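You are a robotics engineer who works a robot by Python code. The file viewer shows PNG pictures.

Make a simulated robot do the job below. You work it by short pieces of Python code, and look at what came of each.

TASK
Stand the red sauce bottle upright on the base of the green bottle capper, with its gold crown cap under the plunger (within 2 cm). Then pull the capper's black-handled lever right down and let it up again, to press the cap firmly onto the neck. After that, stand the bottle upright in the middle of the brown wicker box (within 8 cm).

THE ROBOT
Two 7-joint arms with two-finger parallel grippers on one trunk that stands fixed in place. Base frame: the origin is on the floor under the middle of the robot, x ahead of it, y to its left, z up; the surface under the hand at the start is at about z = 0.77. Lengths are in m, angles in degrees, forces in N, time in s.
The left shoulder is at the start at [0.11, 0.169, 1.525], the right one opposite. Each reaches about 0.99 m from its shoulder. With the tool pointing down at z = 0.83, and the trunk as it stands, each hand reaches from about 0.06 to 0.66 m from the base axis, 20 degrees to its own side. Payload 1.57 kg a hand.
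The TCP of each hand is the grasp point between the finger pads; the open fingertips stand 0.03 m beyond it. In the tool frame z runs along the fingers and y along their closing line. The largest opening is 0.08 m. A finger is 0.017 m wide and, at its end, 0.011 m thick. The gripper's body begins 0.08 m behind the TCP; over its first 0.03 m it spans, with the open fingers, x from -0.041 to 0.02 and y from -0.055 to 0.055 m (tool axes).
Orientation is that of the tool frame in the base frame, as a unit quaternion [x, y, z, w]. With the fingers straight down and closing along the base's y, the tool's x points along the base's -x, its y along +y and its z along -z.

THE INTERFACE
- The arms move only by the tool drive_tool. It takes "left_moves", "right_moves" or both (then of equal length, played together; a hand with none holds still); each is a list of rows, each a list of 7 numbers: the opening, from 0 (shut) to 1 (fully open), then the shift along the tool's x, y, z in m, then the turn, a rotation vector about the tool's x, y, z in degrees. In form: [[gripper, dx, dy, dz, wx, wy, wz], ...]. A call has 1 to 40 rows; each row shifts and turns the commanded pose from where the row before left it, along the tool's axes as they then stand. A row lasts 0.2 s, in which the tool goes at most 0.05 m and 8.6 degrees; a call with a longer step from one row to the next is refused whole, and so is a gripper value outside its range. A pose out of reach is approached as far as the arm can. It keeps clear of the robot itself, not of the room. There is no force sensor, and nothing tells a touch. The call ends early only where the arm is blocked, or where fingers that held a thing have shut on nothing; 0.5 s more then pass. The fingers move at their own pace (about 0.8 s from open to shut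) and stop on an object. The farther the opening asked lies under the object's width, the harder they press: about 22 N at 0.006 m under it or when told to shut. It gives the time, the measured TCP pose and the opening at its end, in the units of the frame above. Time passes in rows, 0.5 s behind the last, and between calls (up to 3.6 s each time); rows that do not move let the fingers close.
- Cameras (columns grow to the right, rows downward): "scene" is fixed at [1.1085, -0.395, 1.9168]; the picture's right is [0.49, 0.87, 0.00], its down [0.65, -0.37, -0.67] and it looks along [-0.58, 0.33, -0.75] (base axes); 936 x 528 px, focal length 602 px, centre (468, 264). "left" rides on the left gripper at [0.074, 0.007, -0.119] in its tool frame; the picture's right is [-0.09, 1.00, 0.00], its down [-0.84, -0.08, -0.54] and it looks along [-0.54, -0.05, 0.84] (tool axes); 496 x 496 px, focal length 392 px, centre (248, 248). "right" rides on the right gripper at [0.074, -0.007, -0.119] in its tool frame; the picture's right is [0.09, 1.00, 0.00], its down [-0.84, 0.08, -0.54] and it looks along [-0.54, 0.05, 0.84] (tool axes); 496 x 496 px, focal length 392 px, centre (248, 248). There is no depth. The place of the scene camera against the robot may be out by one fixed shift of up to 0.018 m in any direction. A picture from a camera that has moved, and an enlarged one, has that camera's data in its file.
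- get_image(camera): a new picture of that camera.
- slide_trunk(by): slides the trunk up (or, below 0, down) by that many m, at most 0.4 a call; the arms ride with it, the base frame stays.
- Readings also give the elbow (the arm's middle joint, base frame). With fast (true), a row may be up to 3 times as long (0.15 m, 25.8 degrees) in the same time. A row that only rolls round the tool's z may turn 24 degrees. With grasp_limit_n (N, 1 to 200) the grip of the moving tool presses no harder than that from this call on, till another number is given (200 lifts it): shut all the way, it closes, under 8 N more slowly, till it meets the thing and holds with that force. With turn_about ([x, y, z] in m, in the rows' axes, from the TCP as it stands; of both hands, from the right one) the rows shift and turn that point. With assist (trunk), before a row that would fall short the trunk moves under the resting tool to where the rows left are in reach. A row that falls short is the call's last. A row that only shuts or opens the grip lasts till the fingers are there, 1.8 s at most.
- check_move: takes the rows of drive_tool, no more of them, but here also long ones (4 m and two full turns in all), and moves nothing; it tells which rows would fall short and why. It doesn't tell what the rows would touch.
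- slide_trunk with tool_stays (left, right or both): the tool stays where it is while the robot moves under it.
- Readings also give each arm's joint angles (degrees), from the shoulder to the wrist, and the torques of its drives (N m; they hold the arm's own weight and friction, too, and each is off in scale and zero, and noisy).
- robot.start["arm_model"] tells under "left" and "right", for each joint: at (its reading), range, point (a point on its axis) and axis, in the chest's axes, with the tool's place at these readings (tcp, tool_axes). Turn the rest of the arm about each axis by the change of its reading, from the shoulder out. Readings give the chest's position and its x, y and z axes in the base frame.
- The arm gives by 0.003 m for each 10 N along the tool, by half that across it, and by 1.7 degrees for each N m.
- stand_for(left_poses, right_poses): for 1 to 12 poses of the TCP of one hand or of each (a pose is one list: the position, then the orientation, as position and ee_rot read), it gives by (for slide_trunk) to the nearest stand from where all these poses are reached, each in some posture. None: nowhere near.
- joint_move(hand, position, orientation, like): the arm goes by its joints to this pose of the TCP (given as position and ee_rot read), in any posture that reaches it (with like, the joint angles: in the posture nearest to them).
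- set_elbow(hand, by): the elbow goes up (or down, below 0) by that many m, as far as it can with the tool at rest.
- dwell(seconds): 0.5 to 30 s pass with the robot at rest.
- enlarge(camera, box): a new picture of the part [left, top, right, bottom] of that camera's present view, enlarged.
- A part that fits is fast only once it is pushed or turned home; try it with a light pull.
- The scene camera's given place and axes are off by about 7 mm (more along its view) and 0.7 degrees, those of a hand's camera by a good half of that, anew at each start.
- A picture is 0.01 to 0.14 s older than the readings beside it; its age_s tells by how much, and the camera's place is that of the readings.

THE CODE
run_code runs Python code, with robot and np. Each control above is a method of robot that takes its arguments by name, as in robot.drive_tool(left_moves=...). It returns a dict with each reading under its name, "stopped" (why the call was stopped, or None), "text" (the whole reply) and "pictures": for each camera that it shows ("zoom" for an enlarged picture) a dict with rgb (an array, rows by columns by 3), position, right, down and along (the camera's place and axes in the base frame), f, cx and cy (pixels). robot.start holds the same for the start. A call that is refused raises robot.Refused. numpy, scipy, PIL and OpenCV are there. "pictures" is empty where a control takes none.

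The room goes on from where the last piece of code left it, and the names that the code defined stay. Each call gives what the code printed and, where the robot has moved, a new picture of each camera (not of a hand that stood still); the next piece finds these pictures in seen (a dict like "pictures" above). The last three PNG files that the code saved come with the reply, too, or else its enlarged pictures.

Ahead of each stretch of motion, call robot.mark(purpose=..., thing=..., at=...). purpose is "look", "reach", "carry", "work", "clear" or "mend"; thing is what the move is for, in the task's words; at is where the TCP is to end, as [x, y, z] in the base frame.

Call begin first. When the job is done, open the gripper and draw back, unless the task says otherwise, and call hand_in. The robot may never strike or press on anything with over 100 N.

Request:
begin()

```text
The code runs in /workdir/runs/start0.
clock: 0.0
left_position: [0.6542, 0.1702, 1.2695]
left_ee_rot: [0.0, 1.0, -0.001, -0.001]
left_finger_gap: 0.0799
left_joint angles: [47.7, 37.2, -29.3, 4.8, 21.0, -39.6, 19.7]
left_joint torques: [0.0, 9.13, 3.12, 3.61, 0.06, -0.01, 0.09]
left_elbow: [0.4698, 0.2322, 1.4855]
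right_position: [0.6546, -0.1676, 1.1874]
right_ee_rot: [0.0, 1.0, 0.0, -0.001]
right_finger_gap: 0.0799
right_joint angles: [-52.8, 34.0, 34.2, 3.7, -11.8, -36.3, -19.1]
right_joint torques: [0.75, 9.1, -1.93, 4.27, -0.1, -0.05, 0.07]
right_elbow: [0.468, -0.1045, 1.4304]
trunk travel left (down, up): [-0.838, 0.052]
chest position: [0.0042, 0.0003, 1.4399]
chest axes: [[1.0, 0.0, -0.0034], [0.0, 1.0, -0.0005], [0.0034, 0.0005, 1.0]]
at 0 s; pictures: scene, right, left
```

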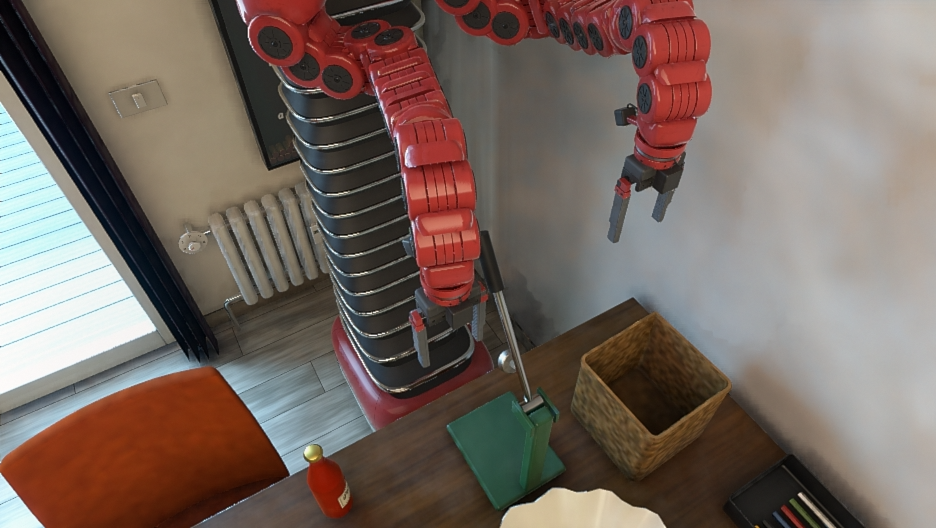

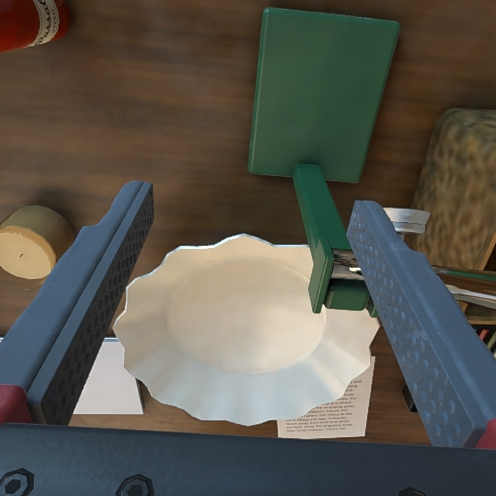

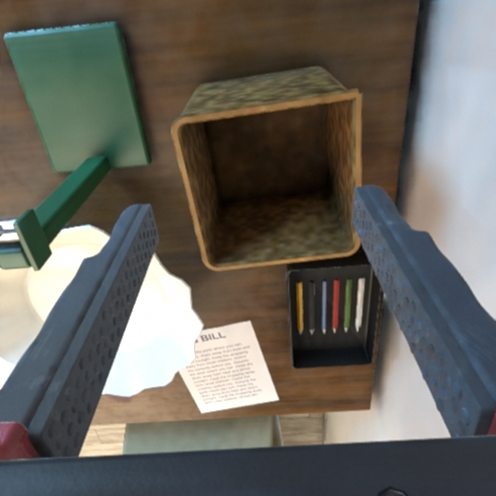

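```python
import pprint
S=robot.start
print({k:v for k,v in S.items() if k not in('pictures',)})
for c,p in S['pictures'].items():
    print(c,{k:v for k,v in p.items() if k!='rgb'})
z1=robot.enlarge(camera='scene',box=[420,210,620,528])
z2=robot.enlarge(camera='scene',box=[280,428,380,528])
z3=robot.enlarge(camera='scene',box=[470,330,590,450])
```

```text
{'stopped': None, 'text': 'clock: 0.0\nleft_position: [0.6542, 0.1702, 1.2695]\nleft_ee_rot: [0.0, 1.0, -0.001, -0.001]\nleft_finger_gap: 0.0799\nleft_joint angles: [47.7, 37.2, -29.3, 4.8, 21.0, -39.6, 19.7]\nleft_joint torques: [0.0, 9.13, 3.12, 3.61, 0.06, -0.01, 0.09]\nleft_elbow: [0.4698, 0.2322, 1.4855]\nright_position: [0.6546, -0.1676, 1.1874]\nright_ee_rot: [0.0, 1.0, 0.0, -0.001]\nright_finger_gap: 0.0799\nright_joint angles: [-52.8, 34.0, 34.2, 3.7, -11.8, -36.3, -19.1]\nright_joint torques: [0.75, 9.1, -1.93, 4.27, -0.1, -0.05, 0.07]\nright_elbow: [0.468, -0.1045, 1.4304]\ntrunk travel left (down, up): [-0.838, 0.052]\nchest position: [0.0042, 0.0003, 1.4399]\nchest axes: [[1.0, 0.0, -0.0034], [0.0, 1.0, -0.0005], [0.0034, 0.0005, 1.0]]', 'clock': 0.0, 'left_position': [0.6542, 0.1702, 1.2695], 'left_ee_rot': [0.0, 1.0, -0.001, -0.001], 'left_finger_gap': 0.0799, 'left_joint angles': [47.7, 37.2, -29.3, 4.8, 21.0, -39.6, 19.7], 'left_joint torques': [0.0, 9.13, 3.12, 3.61, 0.06, -0.01, 0.09], 'left_elbow': [0.4698, 0.2322, 1.4855], 'right_position': [0.6546, -0.1676, 1.1874], 'right_ee_rot': [0.0, 1.0, 0.0, -0.001], 'right_finger_gap': 0.0799, 'right_joint angles': [-52.8, 34.0, 34.2, 3.7, -11.8, -36.3, -19.1], 'right_joint torques': [0.75, 9.1, -1.93, 4.27, -0.1, -0.05, 0.07], 'right_elbow': [0.468, -0.1045, 1.4304], 'trunk travel left (down, up)': [-0.838, 0.052], 'chest position': [0.0042, 0.0003, 1.4399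], 'chest axes': [[1.0, 0.0, -0.0034], [0.0, 1.0, -0.0005], [0.0034, 0.0005, 1.0]], 'arm_model': {'left': {'at': [47.66, 37.18, -29.33, 4.79, 20.99, -39.64, 19.69], 'range': [[-141.0, 141.0], [-24.0, 37.0], [-36.0, 36.0], [-17.0, 37.0], [-164.0, 164.0], [-39.0, 39.0], [-172.0, 172.0]], 'point': [[0.1049, 0.1685, 0.086], [0.1661, 0.2353, -0.0602], [0.2544, 0.2904, -0.0203], [0.4648, 0.2331, 0.0505], [0.5121, 0.2161, 0.0786], [0.6451, 0.1686, 0.0507], [0.6454, 0.1686, -0.0093]], 'axis': [[-0.0034, -0.0005, 1.0], [2.2173, -2.0208, 0.0064], [-0.5006, -0.5435, 1.8585], [-0.5987, -3.7496, -1.2578], [-0.8215, 0.2949, -0.4881], [-1.0105, -2.8247, -0.0058], [-0.0056, 0.0, 1.0]], 'slides': [False, False, False, False, False, False, False], 'tcp': [0.6463, 0.1686, -0.1643], 'tool_axes': [[-1.0, 0.0, -0.0056], [0.0, 1.0, 0.0], [0.0056, 0.0, -1.0]]}, 'right': {'at': [-52.83, 34.01, 34.24, 3.73, -11.8, -36.3, -19.12], 'range': [[-141.0, 141.0], [-24.0, 37.0], [-36.0, 36.0], [-17.0, 37.0], [-164.0, 164.0], [-39.0, 39.0], [-172.0, 172.0]], 'point': [[0.1049, -0.1702, 0.0858], [0.1571, -0.1019, -0.0682], [0.245, -0.0395, -0.046], [0.4611, -0.1064, -0.0059], [0.5124, -0.1242, 0.013], [0.6456, -0.1703, -0.0323], [0.6459, -0.1702, -0.0923]], 'axis': [[0.0034, 0.0005, -1.0], [2.3906, -1.8124, 0.0071], [0.2583, 0.3331, -1.9551], [-1.0273, -3.7862, -0.7807], [0.8922, -0.3098, 0.3286], [-0.9821, -2.8347, -0.0064], [0.0055, 0.0003, -1.0]], 'slides': [False, False, False, False, False, False, False], 'tcp': [0.6468, -0.1702, -0.2473], 'tool_axes': [[-1.0, -0.0003, -0.0055], [-0.0003, 1.0, 0.0003], [0.0055, 0.0003, -1.0]]}}}
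scene {'position': array([ 1.1085, -0.395 ,  1.9168]), 'right': array([0.4942, 0.8693, 0.    ]), 'down': array([ 0.6491, -0.369 , -0.6652]), 'along': array([-0.5782,  0.3287, -0.7467]), 'f': 602.1, 'cx': 468.0, 'cy': 264.0, 'age_s': 0.031}
right {'position': array([ 0.5819, -0.1757,  1.3063]), 'right': array([-0.0926,  0.9957, -0.0015]), 'down': array([0.8372, 0.0786, 0.5411]), 'along': array([ 0.5389,  0.0487, -0.841 ]), 'f': 392.2, 'cx': 248.0, 'cy': 248.0, 'age_s': 0.022}
left {'position': array([0.5817, 0.1776, 1.389 ]), 'right': array([ 0.0909,  0.9959, -0.0023]), 'down': array([ 0.8381, -0.0752,  0.5402]), 'along': array([ 0.5377, -0.0511, -0.8415]), 'f': 392.2, 'cx': 248.0, 'cy': 248.0, 'age_s': 0.037}
at 0 s; pictures: 002_zoom.png, 003_zoom.png, 004_zoom.png
```

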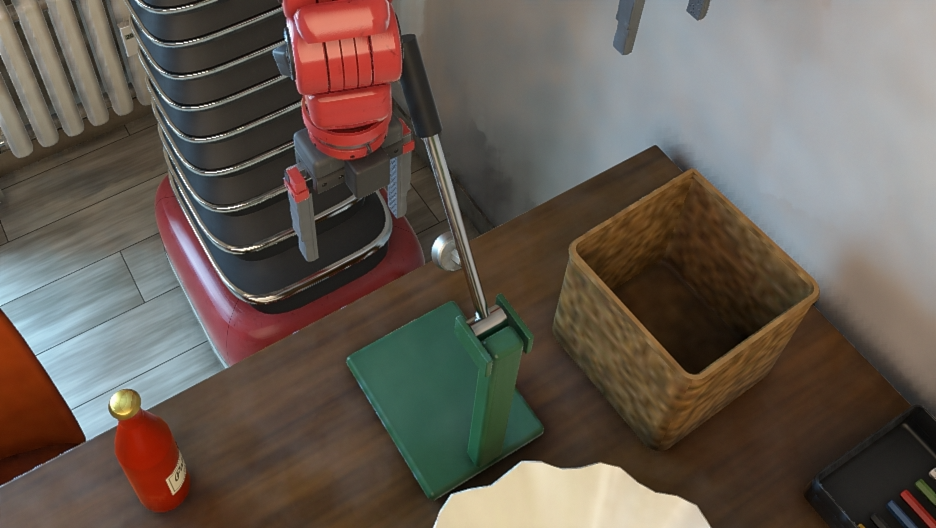

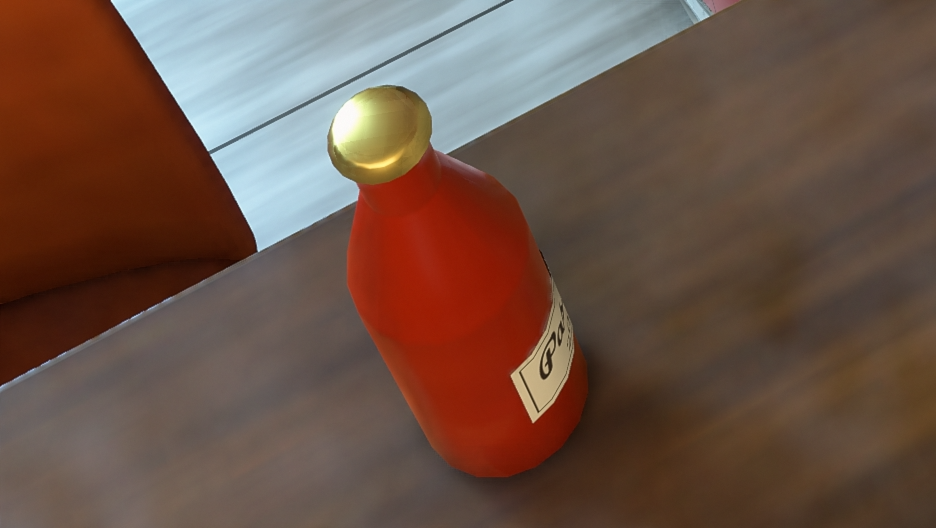

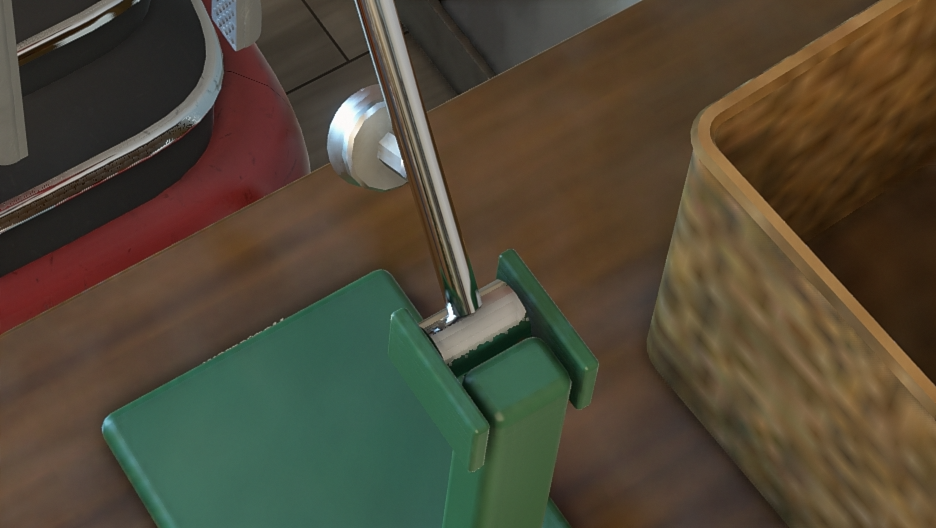

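```python
from PIL import Image, ImageDraw
from scipy.spatial.transform import Rotation as Rot
def ray(p,u,v):
    d=p['along']+p['right']*(u-p['cx'])/p['f']+p['down']*(v-p['cy'])/p['f']
    return np.array(p['position']),d/np.linalg.norm(d)
def onz(p,u,v,z):
    o,d=ray(p,u,v); return o+d*(z-o[2])/d[2]
def proj(p,X):
    r=np.array(X)-p['position']; w=r@p['along']
    return np.array([p['cx']+p['f']*(r@p['right'])/w,p['cy']+p['f']*(r@p['down'])/w])
def tri(*obs):
    A=np.zeros((3,3));b=np.zeros(3);rs=[]
    for p,u,v in obs:
        o,d=ray(p,u,v);M=np.eye(3)-np.outer(d,d);A+=M;b+=M@o;rs.append((o,M))
    X=np.linalg.solve(A,b)
    return X,[round(float(np.linalg.norm(M@(X-o))),4) for o,M in rs]
np.set_printoptions(precision=4,suppress=True)
P0=S['pictures']
Z1,Z2,Z3=[z['pictures']['zoom'] for z in(z1,z2,z3)]
for z in (Z1,Z2,Z3): print({k:v for k,v in z.items() if k!='rgb'})
ZR1=robot.enlarge(camera='right',box=[280,150,496,366])['pictures']['zoom']
ZR2=robot.enlarge(camera='right',box=[220,0,420,200])['pictures']['zoom']
ZL1=robot.enlarge(camera='left',box=[0,0,290,290])['pictures']['zoom']
```

```text
{'position': array([ 1.1085, -0.395 ,  1.9168]), 'right': array([0.4942, 0.8693, 0.    ]), 'down': array([ 0.6491, -0.369 , -0.6652]), 'along': array([-0.5782,  0.3287, -0.7467]), 'f': 999.8, 'cx': 381.7, 'cy': 89.7, 'age_s': 0.031}
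{'position': array([ 1.1085, -0.395 ,  1.9168]), 'right': array([0.4942, 0.8693, 0.    ]), 'down': array([ 0.6491, -0.369 , -0.6652]), 'along': array([-0.5782,  0.3287, -0.7467]), 'f': 3179.3, 'cx': 1196.6, 'cy': -865.9, 'age_s': 0.031}
{'position': array([ 1.1085, -0.395 ,  1.9168]), 'right': array([0.4942, 0.8693, 0.    ]), 'down': array([ 0.6491, -0.369 , -0.6652]), 'along': array([-0.5782,  0.3287, -0.7467]), 'f': 2649.4, 'cx': 195.2, 'cy': -290.4, 'age_s': 0.031}
at 0 s; pictures: 005_zoom.png, 006_zoom.png, 007_zoom.png
```

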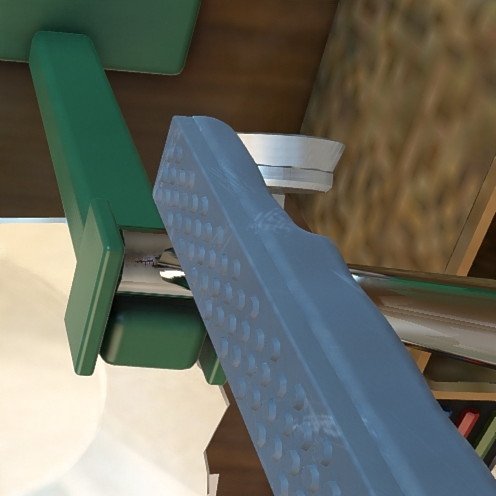

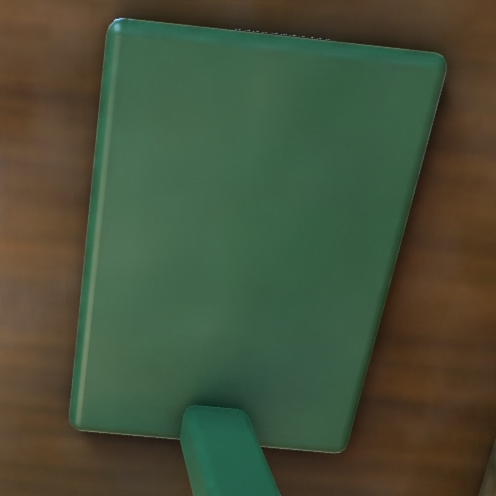

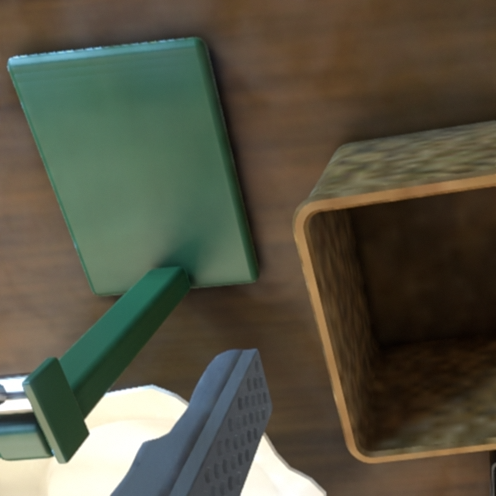

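```python
print('base near-y',tri((Z1,348,361),(ZR2,113,25),(ZL1,10,63)), tri((ZR2,113,25),(ZL1,10,63)))
print('base near+y',tri((Z1,452,302),(ZR2,443,58),(ZL1,199,43)), tri((ZR2,443,58),(ZL1,199,43)))
print('base far-y',tri((Z1,432,494),(ZR2,78,427),(ZL1,97,293)), tri((ZR2,78,427),(ZL1,97,293)))
print('base far+y',tri((Z1,543,428),(ZR2,345,450),(ZL1,252,280)), tri((ZR2,345,450),(ZL1,252,280)))
print('hub -y end',tri((Z3,432,342),(ZR1,118,262)))
print('lever root',tri((Z3,463,308),(ZR1,170,262)))
print('post top',tri((Z3,517,378),(ZR1,153,333)))
print('cheek -y far top',tri((Z3,480,432),(ZR1,86,372)))
print('cheek -y near top',tri((Z3,398,313),(ZR1,113,240)))
print('cheek +y near top',tri((Z3,507,253),(ZL1,28,382)))
print('cheek +y far top',tri((Z3,590,365),(ZL1,62,460)))
print('plunger',tri((Z3,372,137),(ZR1,285,160)))
print('box',tri((Z1,571,246),(P0['left'],173,122)),tri((Z1,695,170),(P0['left'],360,92)),tri((Z1,817,291),(P0['left'],358,252)),tri((Z1,692,383),(P0['left'],208,269)))
print('bottle bottom',onz(Z2,505,400,.77), onz(Z2,380,130,.90),onz(Z2,380,130,.92))
ZR3=robot.enlarge(camera='right',box=[0,0,100,100])['pictures']['zoom']
Z4=robot.enlarge(camera='scene',box=[440,220,540,320])['pictures']['zoom']
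Z5=robot.enlarge(camera='scene',box=[465,325,560,415])['pictures']['zoom']
```

```text
base near-y (array([ 0.5966, -0.1542,  0.7874]), [0.0026, 0.0031, 0.0014]) (array([ 0.5958, -0.1554,  0.787 ]), [0.002, 0.002])
base near+y (array([ 0.595 , -0.0013,  0.7911]), [0.0012, 0.0028, 0.0028]) (array([ 0.5952, -0.0019,  0.7881]), [0.0026, 0.0026])
base far-y (array([ 0.7872, -0.1505,  0.7948]), [0.002, 0.0028, 0.0014]) (array([ 0.7888, -0.1527,  0.79  ]), [0.0014, 0.0014])
base far+y (array([ 0.7867, -0.0009,  0.7974]), [0.0023, 0.0028, 0.0018]) (array([ 0.7866, -0.0021,  0.7962]), [0.002, 0.002])
hub -y end (array([ 0.7494, -0.0947,  1.0589]), [0.0013, 0.0013])
lever root (array([ 0.7453, -0.0789,  1.0626]), [0.0012, 0.0012])
post top (array([ 0.777 , -0.0769,  1.0608]), [0.0012, 0.0012])
cheek -y far top (array([ 0.7902, -0.1008,  1.0683]), [0.0003, 0.0003])
cheek -y near top (array([ 0.7365, -0.1008,  1.0654]), [0.0007, 0.0007])
cheek +y near top (array([ 0.7383, -0.0541,  1.0705]), [0.0007, 0.0007])
cheek +y far top (array([ 0.7899, -0.0545,  1.0718]), [0.0004, 0.0004])
plunger (array([ 0.6854, -0.0771,  1.0991]), [0.0043, 0.0043])
box (array([0.6841, 0.0883, 0.9737]), [0.0005, 0.0005]) (array([0.6714, 0.2799, 0.9736]), [0.0013, 0.0013]) (array([0.8612, 0.2861, 0.9757]), [0.0042, 0.0042]) (array([0.8742, 0.0968, 0.9735]), [0.0009, 0.0009])
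bottle bottom [ 0.6241 -0.4033  0.77  ] [ 0.5743 -0.4058  0.9   ] [ 0.5848 -0.4056  0.92  ]
at 0 s; pictures: 008_zoom.png, 009_zoom.png, 010_zoom.png
```

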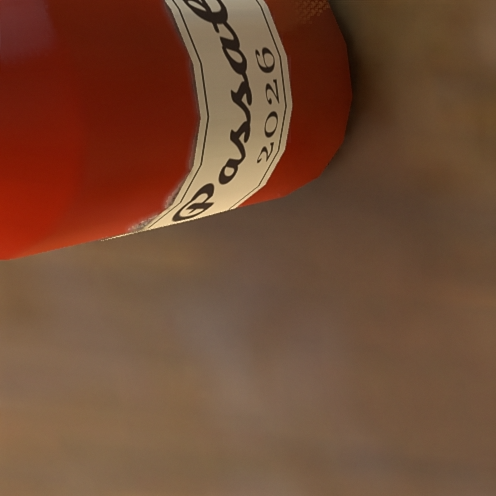

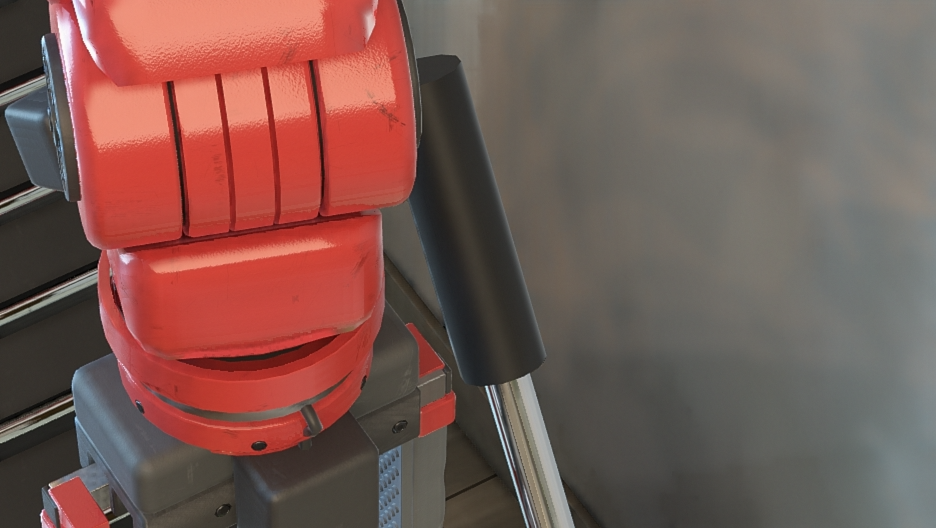

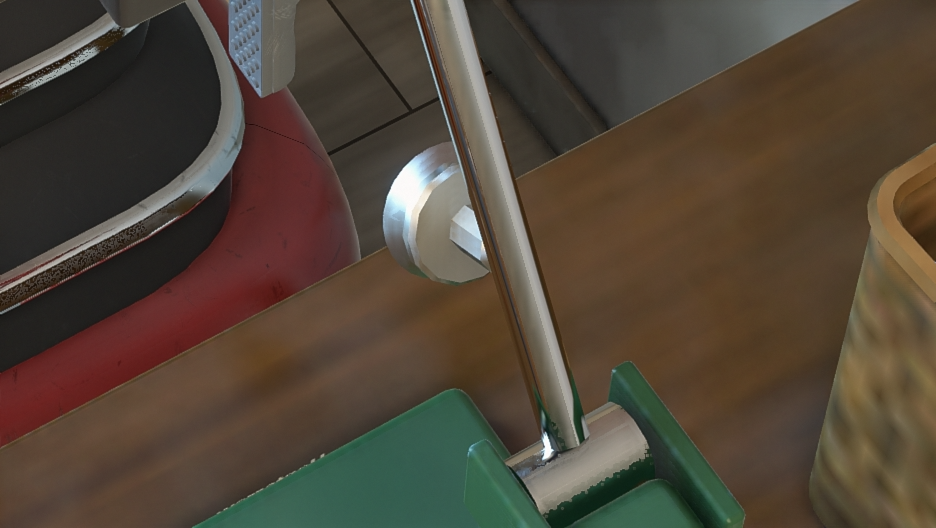

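```python
def ony(p,u,v,y):
    o,d=ray(p,u,v); return o+d*(y-o[1])/d[1]
Y=-0.0775
for n,a in dict(top=(Z4,438,66),hbot=(Z4,505,366),rod1=(Z4,545,527),rod2=(Z5,438,0),root=(Z5,564,438),hub=(Z5,583,462),pl_back=(Z5,462,226),pl_front=(Z5,436,207),stem=(Z5,487,250)).items():
    print(n,ony(*a,Y))
for n,a in dict(rod=(ZR1,496,322),rod2=(ZR1,400,303),pf=(ZR1,283,140),pb=(ZR1,283,190),hub=(ZR1,150,262),pfe=(ZR1,345,146)).items():
    print(n,ony(*a,Y))
print(onz(Z2,380,130,.96),onz(Z2,380,130,.98))
for u,v in[(545,466),(490,477),(440,457),(585,410)]: print(onz(Z2,u,v,.77))
for u,v in[(350,120),(315,175),(345,40)]: print(onz(ZR3,u,v,.77))
print('table edge',onz(Z1,0,487,.77),onz(Z1,225,368,.77),onz(Z1,656,146,.77))
```

```text
top [ 0.5969 -0.0775  1.3085]
hbot [ 0.6372 -0.0775  1.2241]
rod1 [ 0.6624 -0.0775  1.1778]
rod2 [ 0.6707 -0.0775  1.1744]
root [ 0.7448 -0.0775  1.0631]
hub [ 0.7538 -0.0775  1.0643]
pl_back [ 0.6904 -0.0775  1.0938]
pl_front [ 0.6778 -0.0775  1.0861]
stem [ 0.7025 -0.0775  1.0985]
rod [ 0.6635 -0.0775  1.1943]
rod2 [ 0.6773 -0.0775  1.1715]
pf [ 0.6773 -0.0775  1.105 ]
pb [ 0.6868 -0.0775  1.1137]
hub [ 0.7626 -0.0775  1.0373]
pfe [ 0.6641 -0.0775  1.1332]
[ 0.6058 -0.4052  0.96  ] [ 0.6163 -0.405   0.98  ]
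[ 0.6527 -0.3995  0.77  ]
[ 0.6467 -0.4177  0.77  ]
[ 0.6315 -0.4305  0.77  ]
[ 0.6415 -0.3799  0.77  ]
[ 0.63   -0.3842  0.77  ]
[ 0.6426 -0.3944  0.77  ]
[ 0.6134 -0.3829  0.77  ]
table edge [ 0.5312 -0.5649  0.77  ] [ 0.524  -0.2846  0.77  ] [0.5147 0.4041 0.77  ]
at 0 s; pictures: none, as the robot has not moved
```

```python
Z6=robot.enlarge(camera='scene',box=[285,436,373,524])['pictures']['zoom']
def circ(c,r,n=(0,0,1),N=48):
    n=np.array(n,float);n/=np.linalg.norm(n)
    a=np.cross(n,[0,1,0]) if abs(n[1])<.9 else np.cross(n,[1,0,0]);a/=np.linalg.norm(a);b=np.cross(n,a)
    return [np.array(c)+r*(a*np.cos(t)+b*np.sin(t)) for t in np.linspace(0,2*np.pi,N)]
def overlay(p,polys,name,scale=1,crop=None,gamma=1):
    a=(255*(p['rgb']/255.)**gamma).astype(np.uint8)
    im=Image.fromarray(a)
    if crop is None: crop=(0,0,im.width,im.height)
    im=im.crop(crop);im=im.resize((int(im.width*scale),int(im.height*scale)),Image.LANCZOS)
    d=ImageDraw.Draw(im)
    for pl in polys:
        d.line([tuple((proj(p,X)-crop[:2])*scale) for X in pl],fill=(0,255,255),width=1)
    im.save(name)
bx,by=0.622,-0.405
prof=[(0.0,0.028),(0.01,0.031),(0.125,0.031),(0.19,0.014),(0.215,0.016)]
overlay(Z6,[circ((bx,by,.77+h),r) for h,r in prof],'a.png',2,(300,0,660,528),0.7)
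overlay(Z6,[],'b.png',2,(300,0,660,528),0.7)
```

```text
at 0 s; pictures: a.png, b.png
```

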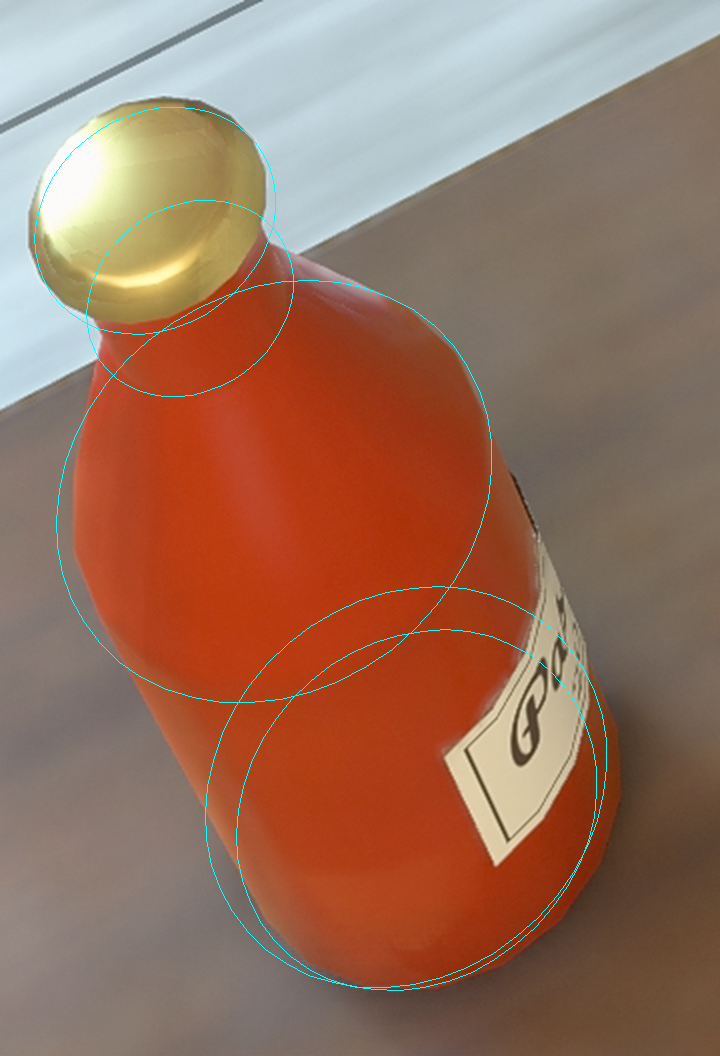

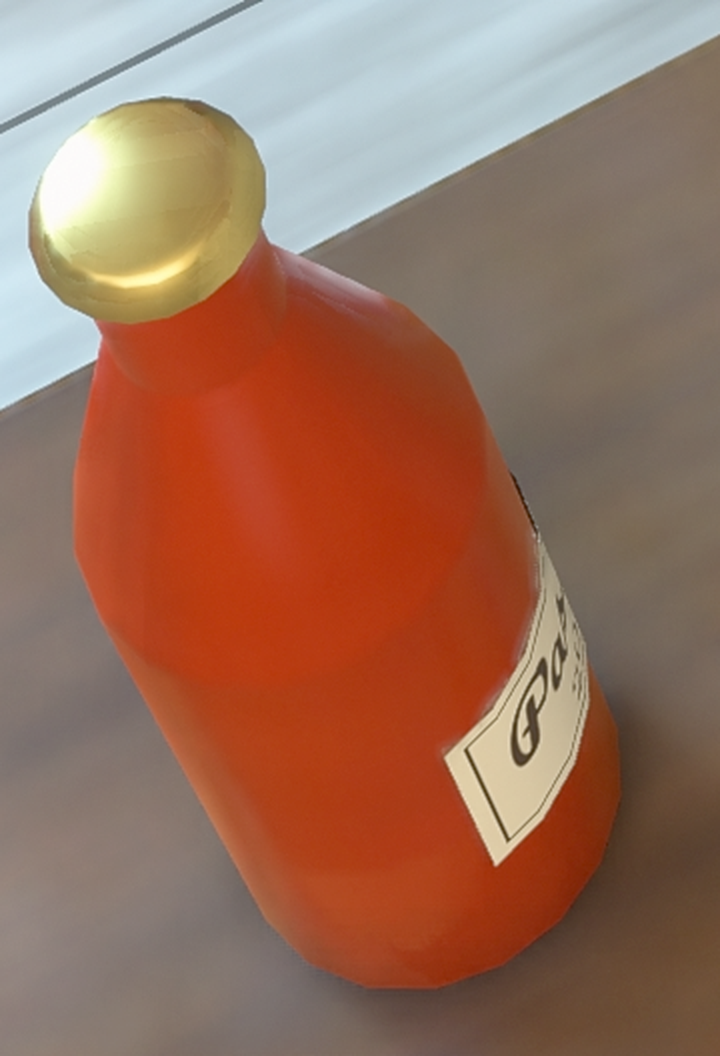

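```python
def Rt(az,th):
    a,t=np.radians([az,th])
    z=np.array([np.cos(t)*np.cos(a),np.cos(t)*np.sin(a),-np.sin(t)]);y=np.array([-np.sin(a),np.cos(a),0]);x=np.cross(y,z)
    return Rot.from_matrix(np.c_[x,y,z])
def pose(p,R): return [float(v) for v in list(p)+list(R.as_quat())]
print('chair',[onz(P0['scene'],215,368,z) for z in(.75,.85,.95)],onz(P0['scene'],289,474,.5))
H=np.array([0.752,Y,1.052])
def lev(e,r=0.25): 
    e=np.radians(e);return H+r*np.array([-np.cos(e),0,np.sin(e)])
tests={'grasp':dict(right_poses=[pose([.622,-.404,.87],Rt(-20,38))]),
'place':dict(right_poses=[pose([.677,Y,.89],Rt(15,38))]),
'lev top 90':dict(right_poses=[pose(lev(59),Rt(0,90))]),
'lev top 80':dict(right_poses=[pose(lev(59),Rt(0,80))]),
'lev bot':dict(right_poses=[pose(lev(-5),Rt(0,26))]),
'Llev top':dict(left_poses=[pose(lev(59),Rt(0,85))]),
'Llev bot':dict(left_poses=[pose(lev(-5),Rt(0,21))]),
'Lneck':dict(left_poses=[pose([.677,Y,.99],Rt(-25,45))]),
'Labove':dict(left_poses=[pose([.773,.188,1.22],Rt(0,45))]),
'Lbox':dict(left_poses=[pose([.773,.188,.97],Rt(0,45))]),
'Rbox':dict(right_poses=[pose([.773,.188,.97],Rt(28,40)),pose([.773,.188,1.21],Rt(28,40))]),
}
for k,v in tests.items(): print(k,robot.stand_for(**v)['text'])
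```

```text
chair [array([ 0.1961, -0.5308,  0.75  ]), array([ 0.2743, -0.5192,  0.85  ]), array([ 0.3525, -0.5076,  0.95  ])] [ 0.3865 -0.4796  0.5   ]
grasp by: -0.1
place by: -0.1
lev top 90 by: None
lev top 80 by: None
lev bot by: 0.0
Llev top by: None
Llev bot by: 0.0
Lneck by: 0.0
Labove by: 0.0
Lbox by: -0.1
Rbox by: None
at 0 s; pictures: scene
```

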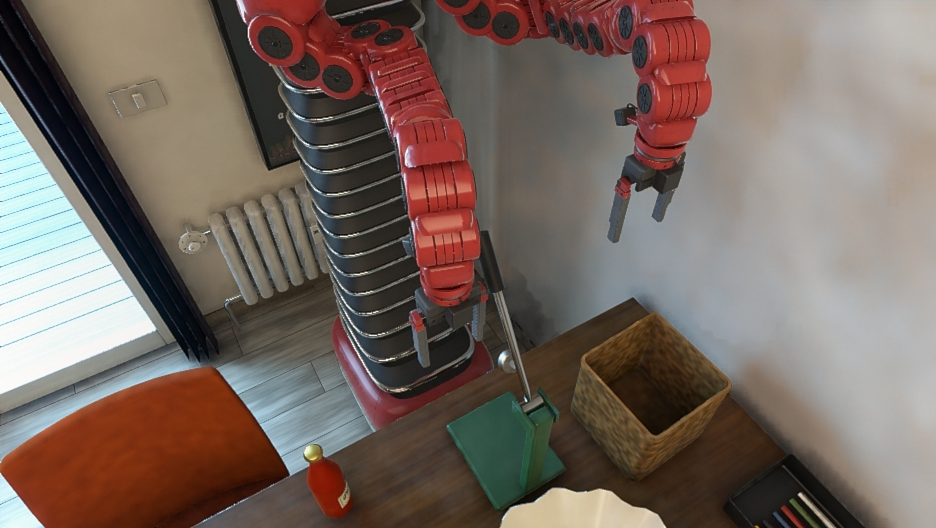

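```python
for hand in('right','left'):
  for e,ths in((59,(0,15,30,45,60,70)),(30,(0,15,30,45,60,75)),(0,(-10,0,15,30,45,60,75,90))):
    print(hand,e,[(th,robot.stand_for(**{hand+'_poses':[pose(lev(e),Rt(0,th))]})['by']) for th in ths])
def Rside(e,phi,sgn=1,side=1):
    # closing along lever normal; approach mixes +y*side and lever axis (towards hinge)
    er=np.radians(e);a=np.array([np.cos(er),0,-np.sin(er)]);n=np.array([np.sin(er),0,np.cos(er)])
    z=np.cos(np.radians(phi))*np.array([0,side,0])+np.sin(np.radians(phi))*a
    y=sgn*n;return Rot.from_matrix(np.c_[np.cross(y,z),y,z])
for hand,side in(('right',1),('left',-1)):
  for phi in(0,30,50):
    for sgn in(1,-1):
        print(hand,phi,sgn,[robot.stand_for(**{hand+'_poses':[pose(lev(e),Rside(e,phi,sgn,side))]})['by'] for e in(59,30,-5)])
```

```text
right 59 [(0, 0.0), (15, -0.2), (30, -0.1), (45, 0.0), (60, None), (70, None)]
right 30 [(0, -0.5), (15, -0.4), (30, -0.3), (45, -0.2), (60, 0.0), (75, None)]
right 0 [(-10, 0.0), (0, 0.0), (15, 0.0), (30, None), (45, None), (60, None), (75, 0.0), (90, None)]
left 59 [(0, 0.0), (15, -0.4), (30, None), (45, None), (60, None), (70, None)]
left 30 [(0, 0.0), (15, 0.0), (30, 0.0), (45, None), (60, None), (75, None)]
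left 0 [(-10, 0.0), (0, 0.0), (15, 0.0), (30, 0.0), (45, 0.0), (60, 0.0), (75, 0.0), (90, None)]
right 0 1 [0.0, 0.0, -0.1]
right 0 -1 [0.0, 0.0, -0.1]
right 30 1 [0.0, 0.0, 0.0]
right 30 -1 [0.0, 0.0, 0.0]
right 50 1 [0.0, -0.3, 0.0]
right 50 -1 [0.0, -0.3, 0.0]
left 0 1 [0.0, 0.0, -0.1]
left 0 -1 [0.0, 0.0, -0.1]
left 30 1 [0.0, 0.0, 0.0]
left 30 -1 [0.0, 0.0, 0.0]
left 50 1 [0.0, -0.4, 0.0]
left 50 -1 [0.0, -0.4, 0.0]
at 0 s; pictures: scene
```

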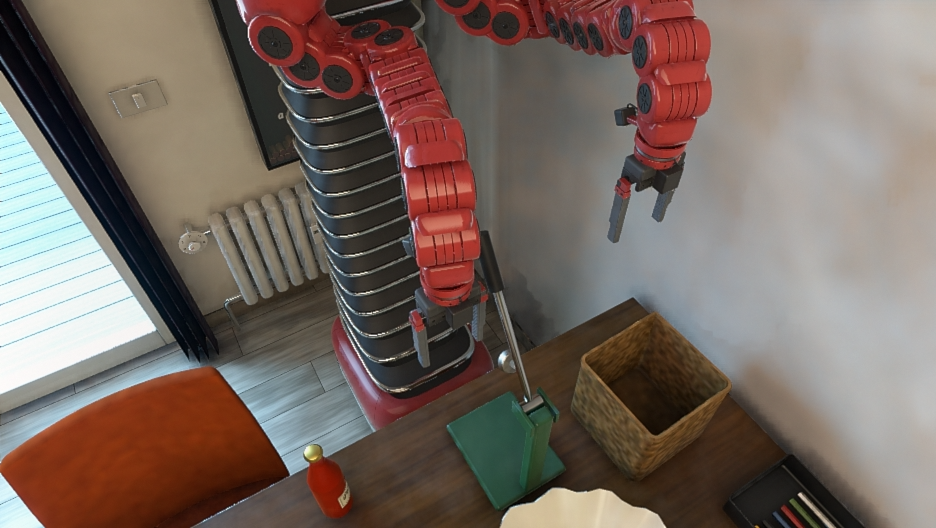

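```python
from scipy.spatial.transform import Slerp
from scipy.interpolate import PchipInterpolator
last=S
def cur(h): return np.array(last[h+'_position']),Rot.from_quat(last[h+'_ee_rot'])
def to_rows(ps,Rs,g):
    gs=g if hasattr(g,'__len__') else [g]*(len(ps)-1)
    return [[float(gs[i])]+[float(v) for v in Rs[i].inv().apply(ps[i+1]-ps[i])]+[float(v) for v in np.degrees((Rs[i].inv()*Rs[i+1]).as_rotvec())] for i in range(len(ps)-1)]
def path(wps,step=0.035,turn=7.0,smooth=0.12):
    # wps: list of (p,R); rounded corners, eased ends
    c=[0]
    for (p,R),(q,Q) in zip(wps[:-1],wps[1:]):
        c.append(c[-1]+max(np.linalg.norm(np.array(q)-p)/step,np.degrees((R.inv()*Q).magnitude())/turn,1e-3))
    c=np.array(c);L=c[-1]
    n=int(np.ceil(L+1))
    w=np.ones(n)
    if n>=3: w[0]=w[-1]=0.5
    s=np.r_[0,np.cumsum(w)];s=s/s[-1]*L
    Pp=np.array([w_[0] for w_ in wps],float)
    ps=PchipInterpolator(c,Pp)(s)
    sl=Slerp(c,Rot.concatenate([w_[1] for w_ in wps]))
    return list(ps),[sl(min(x,L)) for x in s]
def show(r):
    global last
    last=r
    print('stopped',r['stopped'],'t',r.get('clock'))
    for h in('left','right'):
        print(h,r[h+'_position'],r[h+'_ee_rot'],'gap',r[h+'_finger_gap'],'q',r[h+'_joint angles'],'tau',r[h+'_joint torques'],'elb',r[h+'_elbow'])
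    print('chest',r['chest position'])
print(robot.stand_for(right_poses=[pose([.622,-.404,.87],Rt(-15,35)),pose([.677,Y,.89],Rt(25,35))]+[pose(lev(e,.265),Rside(e,15,-1,1)) for e in(59,30,-8)])['by'])
print(robot.stand_for(left_poses=[pose([.677,Y,.99],Rt(-25,45)),pose([.773,.188,1.22],Rt(0,45)),pose([.773,.188,.96],Rt(0,45))])['by'])
for az in(-25,-10,5,20):
  print(az,[robot.stand_for(right_poses=[pose([.622,-.404,.87],Rt(az,th))])['by'] for th in(20,30,35,40)],[robot.stand_for(right_poses=[pose([.677,Y,.89],Rt(az+35,th))])['by'] for th in(20,30,35,40)])
G=np.array([.622,-.404,.87]);RG=Rt(-12,33)
pre=G-0.11*RG.apply([0,0,1])
ps,Rs=path([cur('right'),(pre+[0,0,.14],RG)])
rows=to_rows(ps,Rs,1);print(len(rows),pre)
r=robot.check_move(right_moves=rows);print(r['text'])
```

```text
-0.1
-0.1
-25 [-0.1, -0.1, -0.1, -0.1] [-0.1, -0.1, -0.1, -0.1]
-10 [-0.1, -0.1, -0.1, -0.1] [-0.1, -0.1, -0.1, -0.1]
5 [-0.2, -0.1, -0.1, -0.1] [-0.1, -0.1, -0.1, -0.1]
20 [-0.2, -0.2, -0.2, -0.1] [-0.2, -0.2, -0.2, -0.1]
10 [ 0.5318 -0.3848  0.9299]
right hand would fall short: row 1, 2, 3, 4, 5, 6, 7, 8, 9, 10 (row 1: joint 3, 6 at its end (1 is at the shoulder); short by 0.005 m and 1.0 degrees; another posture of the arm reaches the last pose; with assist the robot looks for a place from which the rows are in reach)
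at 0 s; pictures: scene
```

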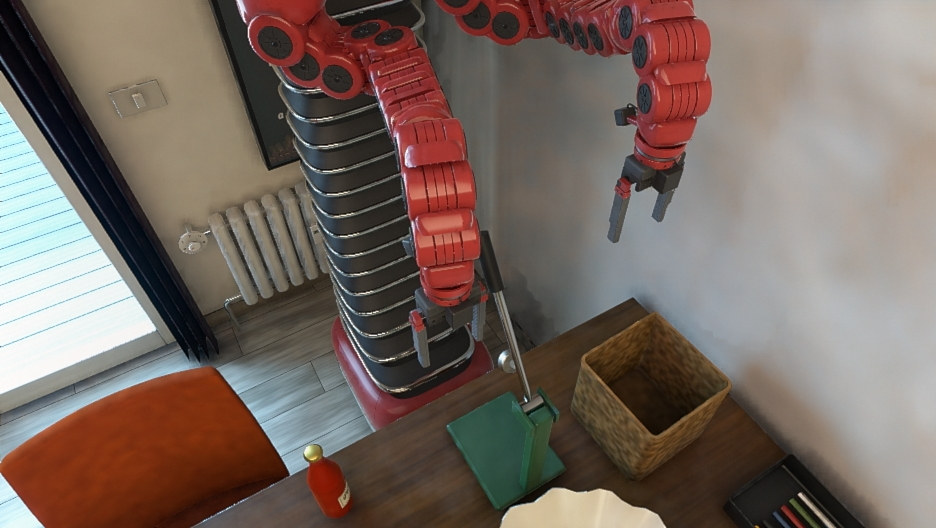

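```python
from scipy.optimize import least_squares
AM=S['arm_model']
def rx(a):c,s=np.cos(a),np.sin(a);return np.array([[1,0,0],[0,c,-s],[0,s,c]])
def ry(a):c,s=np.cos(a),np.sin(a);return np.array([[c,0,s],[0,1,0],[-s,0,c]])
def rz(a):c,s=np.cos(a),np.sin(a);return np.array([[c,-s,0],[s,c,0],[0,0,1]])
NS=[1,3,2,4,1,3,1]
AX={};T0={}
for h in AM:
    R=np.eye(3);ax=[]
    for i in range(7):
        a=np.array(AM[h]['axis'][i]);a/=np.linalg.norm(a)
        l=R.T@a;ax.append(np.round(l));print(h,i,l)
        R=R@Rot.from_rotvec(np.round(l)*np.radians(AM[h]['at'][i]*NS[i])).as_matrix()
    AX[h]=ax;T=R.T@np.array(AM[h]['tool_axes']).T;print(T);T0[h]=np.round(T)
def rot_ax(l,a):
    i=int(np.argmax(np.abs(l)));return (rx,ry,rz)[i](a*l[i])
LEN=[.0845,.0578,.0575,.0575,.055,.0578,.155]
def fk(h,q,chest=(0,0,0),full=False):
    p=np.array(AM[h]['point'][0])+chest;R=np.eye(3);pts=[];lastp=[]
    for i in range(7):
        M=rot_ax(AX[h][i],np.radians(q[i]))
        for k in range(NS[i]):
            pts.append(p);lp=p
            R=R@M;p=p-R[:,2]*(0.06 if(i==5 and k==2) else LEN[i])
        lastp.append(lp)
    if full: return p,R@T0[h],np.array(pts),np.array(lastp)
    return p,R@T0[h]
for h in AM:
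    p,R,pts,lp=fk(h,AM[h]['at'],full=True);print(lp-AM[h]['point'],p-AM[h]['tcp'])
```

```text
left 0 [-0.0034 -0.0005  1.    ]
left 1 [-0.0001 -1.      0.0021]
left 2 [1.     0.002  0.0025]
left 3 [-0.0011 -1.     -0.0007]
left 4 [-0.0028 -0.0003  1.    ]
left 5 [-0.0013 -1.      0.0007]
left 6 [-0.0029 -0.0014  1.    ]
[[-1.      0.0001  0.0032]
 [ 0.0001  1.      0.0003]
 [-0.0032  0.0003 -1.    ]]
right 0 [ 0.0034  0.0005 -1.    ]
right 1 [ 0.0001 -1.      0.0024]
right 2 [-1.     -0.0023 -0.0024]
right 3 [-0.0013 -1.     -0.0004]
right 4 [ 0.0031  0.0001 -1.    ]
right 5 [-0.0015 -1.      0.0006]
right 6 [ 0.0032  0.0015 -1.    ]
[[-1.     -0.      0.0035]
 [-0.      1.      0.0004]
 [-0.0035  0.0004 -1.    ]]
[[ 0.      0.      0.    ]
 [-0.0002  0.0002  0.0001]
 [-0.      0.0003 -0.0002]
 [-0.0001  0.0004 -0.001 ]
 [-0.      0.0004 -0.0012]
 [ 0.0005  0.0002 -0.0016]
 [ 0.0004  0.0001 -0.0016]] [-0.0001  0.0001 -0.0016]
[[ 0.      0.      0.    ]
 [-0.0003  0.0002 -0.    ]
 [-0.0002  0.0003 -0.0003]
 [-0.0004  0.0005 -0.0011]
 [-0.0003  0.0004 -0.0012]
 [ 0.0002  0.0003 -0.0017]
 [ 0.      0.0002 -0.0017]] [-0.0006  0.0001 -0.0017]
at 0 s; pictures: none, as the robot has not moved
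```

```python
LO=np.array([r[0] for r in AM['right']['range']]);HI=np.array([r[1] for r in AM['right']['range']])
CH0=np.array(S['chest position'])
def err(h,q,p,R,ch):
    pp,RR=fk(h,q,ch);M=R.as_matrix()
    return np.r_[(pp-p)*1000,np.degrees(Rot.from_matrix(M.T@RR).as_rotvec())*3]
def ik(h,p,R,ch,q0,wc=0.3,wq=0.0):
    f=lambda q:np.r_[err(h,q,p,R,ch),wc*((q-(LO+HI)/2)/((HI-LO)/2))**3,wq*(q-q0)*np.array(NS)]
    s=least_squares(f,np.clip(q0,LO+.01,HI-.01),bounds=(LO,HI),max_nfev=80)
    return s.x,np.linalg.norm(err(h,s.x,p,R,ch))
rng=np.random.default_rng(0)
def allik(h,p,R,ch,n=14):
    out=[]
    for i in range(n):
        q,e=ik(h,np.array(p),R,ch,rng.uniform(LO,HI)*[.6,1,1,1,.7,1,.7])
        if e<1 and all(np.abs(q-o).max()>12 for o in out): out.append(q)
    return sorted(out,key=lambda q:q[0])
import time;t=time.time()
ch=CH0+[0,0,-.14]
for n,(p,R) in dict(pre=(pre,RG),G=(G,RG),place=([.677,Y,.89],Rt(25,33)),l59=(lev(59,.265),Rside(59,15,-1,1)),l30=(lev(30,.265),Rside(30,15,-1,1)),l0=(lev(-5,.265),Rside(-5,15,-1,1))).items():
    print(n)
    for q in allik('right',p,R,ch): print('  ',q.round(0),fk('right',q,ch,True)[3][3].round(2))
print(time.time()-t)
```

```text
pre
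   [ 37.  -1. -31.  36. 164.  30. 114.] [ 0.29 -0.15  1.02]
   [ 39.  -2. -20.  36.  -0. -30. -49.] [ 0.26 -0.18  0.98]
   [  39.   -1.   28.   35. -131.   20. -163.] [ 0.14 -0.35  1.01]
   [ 41.  -1.  18.  35.  42. -23.   4.] [ 0.15 -0.32  0.98]
   [ 41.  -2.  -3.  35.  21. -29. -24.] [ 0.21 -0.24  0.95]
   [  42.   -2.    3.   35. -152.   27.  164.] [ 0.19 -0.26  0.95]
G
   [  8.   1.  29.  25.  44. -14.  16.] [ 0.22 -0.35  1.  ]
   [   8.    1.   28.   25. -136.   14. -164.] [ 0.22 -0.35  1.  ]
   [ 27.   3.   8.  27.  27. -20. -11.] [ 0.24 -0.29  0.95]
   [  32.    3.    2.   27. -159.   21.  161.] [ 0.25 -0.27  0.94]
   [ 36.   3.  -4.  27.  16. -22. -27.] [ 0.27 -0.25  0.94]
   [ 61.  -0. -34.  25. 164.  22. 112.] [ 0.33 -0.19  1.01]
place
   [-19.   3.  24.  25.  48. -16.   2.] [ 0.32 -0.25  0.99]
   [  -3.    4.    6.   27. -150.   21.  163.] [ 0.31 -0.2   0.96]
   [  9.   4. -11.  27.  11. -24. -39.] [ 0.31 -0.13  0.96]
   [ 28.   1. -33.  25. 164.  23. 113.] [ 0.31 -0.07  1.02]
l59
   [-118.  -23.   31.  -13. -116.  -35.  -82.] [ 0.43 -0.33  1.21]
   [  1.  23.  20.  17. -66.  36. 105.] [ 0.45 -0.32  1.19]
   [ 17.  22.   7.  19. 102. -36. -71.] [ 0.46 -0.33  1.18]
   [  42.   22.  -16.   18. -103.   37.  107.] [ 0.45 -0.32  1.19]
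   [  65.   24.  -32.   13. -116.   35.   97.] [ 0.43 -0.33  1.22]
l30
   [ 17.  12.  21.  27. -52.  28.  79.] [ 0.33 -0.36  1.08]
   [ 21.  12.  15.  28. 121. -30. -98.] [ 0.34 -0.35  1.07]
l0
   [ 12.   2.  23.  25. -43.  27.   8.] [ 0.23 -0.34  0.98]
   [ 23.   3.  12.  26. -63.  31.  17.] [ 0.24 -0.31  0.95]
   [  25.    3.   11.   26.  115.  -31. -163.] [ 0.24 -0.3   0.95]
4.442100524902344
at 0 s; pictures: none, as the robot has not moved
```

```python
def segd(P,a,b):
    P=np.atleast_2d(P);t=np.clip((P-a)@(b-a)/((b-a)@(b-a)),0,1);return np.linalg.norm(P-a-t[:,None]*(b-a),axis=1)
def handpts(g=1):
    o=[]
    for s in(1,-1):
        for z in np.linspace(-.08,.03,12):
            for x in(-.0085,.0085):
                for y in(.04*g,.04*g+.013): o.append((x,s*y,z))
    for x in np.linspace(-.041,.02,6):
        for y in np.linspace(-.055,.055,9):
            for z in(-.08,-.11,-.14): o.append((x,y,z))
    for x in(.05,.095):
        for y in(-.03,0,.03):
            for z in(-.105,-.15): o.append((x,y,z))
    return np.array(o)
HP=handpts()
def armline(pts): return np.vstack([np.linspace(a,b,3) for a,b in zip(pts[:-1],pts[1:])])
RG=Rt(-15,35);pre=G-0.11*RG.apply([0,0,1])
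q0=np.array(S['right_joint angles'])
q1,e=ik('right',pre+[0,0,.14],RG,CH0,np.array([38,0,8,33,30,-25,-10.]),wq=.01);print(q1,e)
for s in np.linspace(0,1,13):
    p,R,pts,lp=fk('right',q0+(q1-q0)*s,CH0,True)
    hp=p+HP@R.T
    print(round(s,2),p,R[:,2].round(2),'lever hand %.3f arm %.3f bottle %.3f'%(segd(hp,H,lev(59,.3)).min(),segd(armline(pts),H,lev(59,.3)).min(),segd(hp,np.array([.622,-.404,.77]),np.array([.622,-.404,.99])).min()))
```

```text
[ 38.2419  -1.1019   8.4034  35.8025  27.8396 -27.3374  -2.3504] 0.0018078139377825989
0.0 [ 0.6502 -0.1694  1.1903] [-0. -0. -1.] lever hand 0.038 arm 0.112 bottle 0.250
0.08 [ 0.6864 -0.2403  1.2054] [ 0.13 -0.14 -0.98] lever hand 0.102 arm 0.164 bottle 0.227
0.17 [ 0.7111 -0.3003  1.2169] [ 0.24 -0.28 -0.93] lever hand 0.146 arm 0.164 bottle 0.229
0.25 [ 0.7264 -0.3482  1.2202] [ 0.32 -0.38 -0.87] lever hand 0.179 arm 0.169 bottle 0.234
0.33 [ 0.7332 -0.3846  1.2125] [ 0.38 -0.45 -0.81] lever hand 0.203 arm 0.182 bottle 0.221
0.42 [ 0.7316 -0.4105  1.1937] [ 0.43 -0.48 -0.76] lever hand 0.221 arm 0.199 bottle 0.200
0.5 [ 0.7211 -0.4269  1.166 ] [ 0.48 -0.48 -0.73] lever hand 0.235 arm 0.220 bottle 0.171
0.58 [ 0.7019 -0.4342  1.1335] [ 0.53 -0.46 -0.72] lever hand 0.241 arm 0.243 bottle 0.136
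0.67 [ 0.6748 -0.4331  1.1017] [ 0.58 -0.41 -0.71] lever hand 0.245 arm 0.269 bottle 0.097
0.75 [ 0.6422 -0.4247  1.076 ] [ 0.62 -0.35 -0.7 ] lever hand 0.253 arm 0.297 bottle 0.061
0.83 [ 0.6067 -0.411   1.0611] [ 0.67 -0.29 -0.68] lever hand 0.263 arm 0.320 bottle 0.043
0.92 [ 0.5705 -0.3951  1.0598] [ 0.73 -0.24 -0.64] lever hand 0.276 arm 0.343 bottle 0.063
1.0 [ 0.535  -0.3807  1.0731] [ 0.79 -0.21 -0.57] lever hand 0.286 arm 0.358 bottle 0.100
at 0 s; pictures: none, as the robot has not moved
```

```python
for dz in(-.11,-.14):
  ch=CH0+[0,0,dz]
  for phi in(20,35,45):
    q=np.array([20,20,5,22,90,-30,-70.]);print(dz,phi)
    for e in(59,45,30,15,0,-10):
        q,er=ik('right',lev(e,.265),Rside(e,phi,-1,1),ch,q,wq=.002);print('  ',e,q.round(0),round(er,1))
  print('left')
  q=np.array([0,10,0,20,0,-20,0.])
  for p,R in(([.60,-.04,1.075],Rt(-25,45)),([.677,Y,.99],Rt(-25,45)),([.60,.0,1.04],Rt(-20,45)),([.60,.08,1.21],Rt(-10,45)),([.773,.188,1.22],Rt(0,45)),([.773,.188,.97],Rt(0,45))):
        q,er=ik('left',np.array(p),R,ch,q,wq=.002);print('  ',p,q.round(0),round(er,1))
  print('G',ik('right',G,RG,ch,np.array([27,3,8,27,27,-20,-11.]),wq=.002))
```

```text
-0.11 20
   59 [ 12.  21.  11.  20. 103. -36. -71.] 0.0
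   45 [ 15.  16.  16.  25. 114. -32. -80.] 0.0
   30 [ 22.  10.  16.  29. 117. -29. -98.] 0.0
   15 [  26.    5.   14.   30.  116.  -28. -125.] 0.0
   0 [  26.    2.   11.   28.  113.  -30. -156.] 0.0
   -10 [  38.    1.   -3.   26.   90.  -36. -172.] 7.4
-0.11 35
   59 [  6.  22.  17.  22. 100. -37. -62.] 0.0
   45 [ 16.  16.  20.  29. 110. -31. -66.] 0.0
   30 [ 27.  10.  18.  35. 107. -26. -81.] 0.0
   15 [  32.    2.   16.   36.  104.  -24. -111.] 0.0
   0 [  30.   -3.   11.   32.  104.  -24. -151.] 0.0
   -10 [  36.   -3.   -1.   29.   92.  -30. -172.] 6.9
-0.11 45
   59 [  2.  23.  20.  24.  96. -39. -56.] 0.0
   45 [ 15.  17.  22.  31. 106. -31. -56.] 0.0
   30 [ 30.  10.  12.  37.  92. -30. -69.] 5.3
   15 [  34.    0.   10.   37.   90.  -26. -108.] 14.0
   0 [  30.   -5.   10.   34.   95.  -21. -147.] 0.0
   -10 [  31.   -6.    1.   31.   93.  -25. -172.] 8.4
left
   [0.6, -0.04, 1.075] [-21.  10.  24.  34.  52. -35.  33.] 0.0
   [0.677, -0.0775, 0.99] [-37.  10.  20.  25.  31. -28.  16.] 0.0
   [0.6, 0.0, 1.04] [-17.   8.  26.  35.  50. -34.  36.] 0.0
   [0.6, 0.08, 1.21] [ -7.  20.  32.  35.  86. -39.  50.] 0.0
   [0.773, 0.188, 1.22] [-21.  23.  24.  21.  31. -36.   5.] 0.0
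   [0.773, 0.188, 0.97] [-15.  13.  18.  20.  25. -25.   8.] 0.0
G (array([ 23.3505,   2.7923,   8.6082,  25.485 ,  22.7517, -18.311 ,
        -5.3141]), np.float64(8.05775826278742e-05))
-0.14 20
   59 [ 16.  23.   8.  20. 100. -37. -67.] 0.0
   45 [ 16.  17.  15.  25. 114. -33. -76.] 0.0
   30 [ 23.  12.  15.  29. 117. -29. -93.] 0.0
   15 [  27.    6.   14.   31.  117.  -28. -119.] 0.0
   0 [  27.    2.   11.   29.  114.  -29. -150.] 0.0
   -10 [  27.    2.    8.   26.  110.  -31. -172.] 0.0
-0.14 35
   59 [  8.  24.  15.  22.  97. -38. -59.] 0.0
   45 [ 15.  18.  20.  29. 110. -32. -63.] 0.0
   30 [ 28.  12.  18.  34. 108. -27. -75.] 0.0
   15 [  34.    4.   15.   36.  104.  -24. -104.] 0.0
   0 [  31.   -2.   11.   33.  105.  -24. -144.] 0.0
   -10 [  30.   -3.    5.   30.  104.  -26. -170.] 0.0
-0.14 45
   59 [-11.  25.  30.  21. 103. -39. -60.] 2.8
   45 [ 14.  19.  23.  31. 108. -32. -54.] 0.0
   30 [ 30.  12.  11.  37.  93. -31. -63.] 3.6
   15 [  34.    3.    9.   37.   92.  -27. -102.] 19.7
   0 [  32.   -5.   10.   36.   94.  -21. -139.] 0.0
   -10 [  28.   -6.    4.   31.   98.  -23. -170.] 0.0
left
   [0.6, -0.04, 1.075] [-21.  12.  27.  34.  60. -36.  36.] 0.0
   [0.677, -0.0775, 0.99] [-37.  11.  22.  26.  34. -30.  18.] 0.0
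   [0.6, 0.0, 1.04] [-16.  10.  27.  35.  57. -35.  38.] 0.0
   [0.6, 0.08, 1.21] [-11.  22.  36.  33.  91. -39.  48.] 0.4
   [0.773, 0.188, 1.22] [-23.  25.  24.  20.  28. -37.   2.] 0.0
   [0.773, 0.188, 0.97] [-15.  13.  18.  21.  27. -27.   9.] 0.0
G (array([ 23.366 ,   2.9698,  10.5476,  27.0402,  24.3891, -20.2537,
        -1.2502]), np.float64(0.00014795196770714075))
at 0 s; pictures: none, as the robot has not moved
```

```python
B0,B1=np.array([.622,-.404,.77]),np.array([.622,-.404,.99])
for az,th,d in((-15,38,.13),(-25,38,.125),(-35,38,.125),(-25,40,.13),(-30,42,.13)):
    RG=Rt(az,th);pre=G-d*RG.apply([0,0,1])
    q1,e=ik('right',pre+[0,0,.12],RG,CH0,np.array([35,0,8,33,25,-25,-10.]),wq=.01)
    m=[]
    for s in np.linspace(0,1,41):
        p,R=fk('right',q0+(q1-q0)*s,CH0);m.append(segd(p+HP@R.T,B0,B1).min())
    print(az,th,d,pre,q1.round(1),round(e,2),min(m))
```

```text
-15 38 0.13 [ 0.523  -0.3775  0.95  ] [ 39.5  -1.2   8.1  36.5  28.3 -29.2  -2.3] 0.0 0.039214742755946407
-25 38 0.125 [ 0.5327 -0.3624  0.947 ] [ 25.8  -1.8   6.9  36.9   8.  -29.7  11.1] 0.0 0.0628123420860196
-35 38 0.125 [ 0.5413 -0.3475  0.947 ] [ 11.7  -1.4   6.3  36.4 -10.5 -31.4  24.3] 0.0 0.0716764567418453
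-25 40 0.13 [ 0.5317 -0.3619  0.9536] [ 22.7  -1.1  -3.5  37.   -6.  -31.4  -4.5] 3.9 0.0590957569699758
-30 42 0.13 [ 0.5383 -0.3557  0.957 ] [ 15.4   0.   -6.6  37.  -19.8 -32.6  -3.2] 0.06 0.0789528878594763
at 0 s; pictures: none, as the robot has not moved
```

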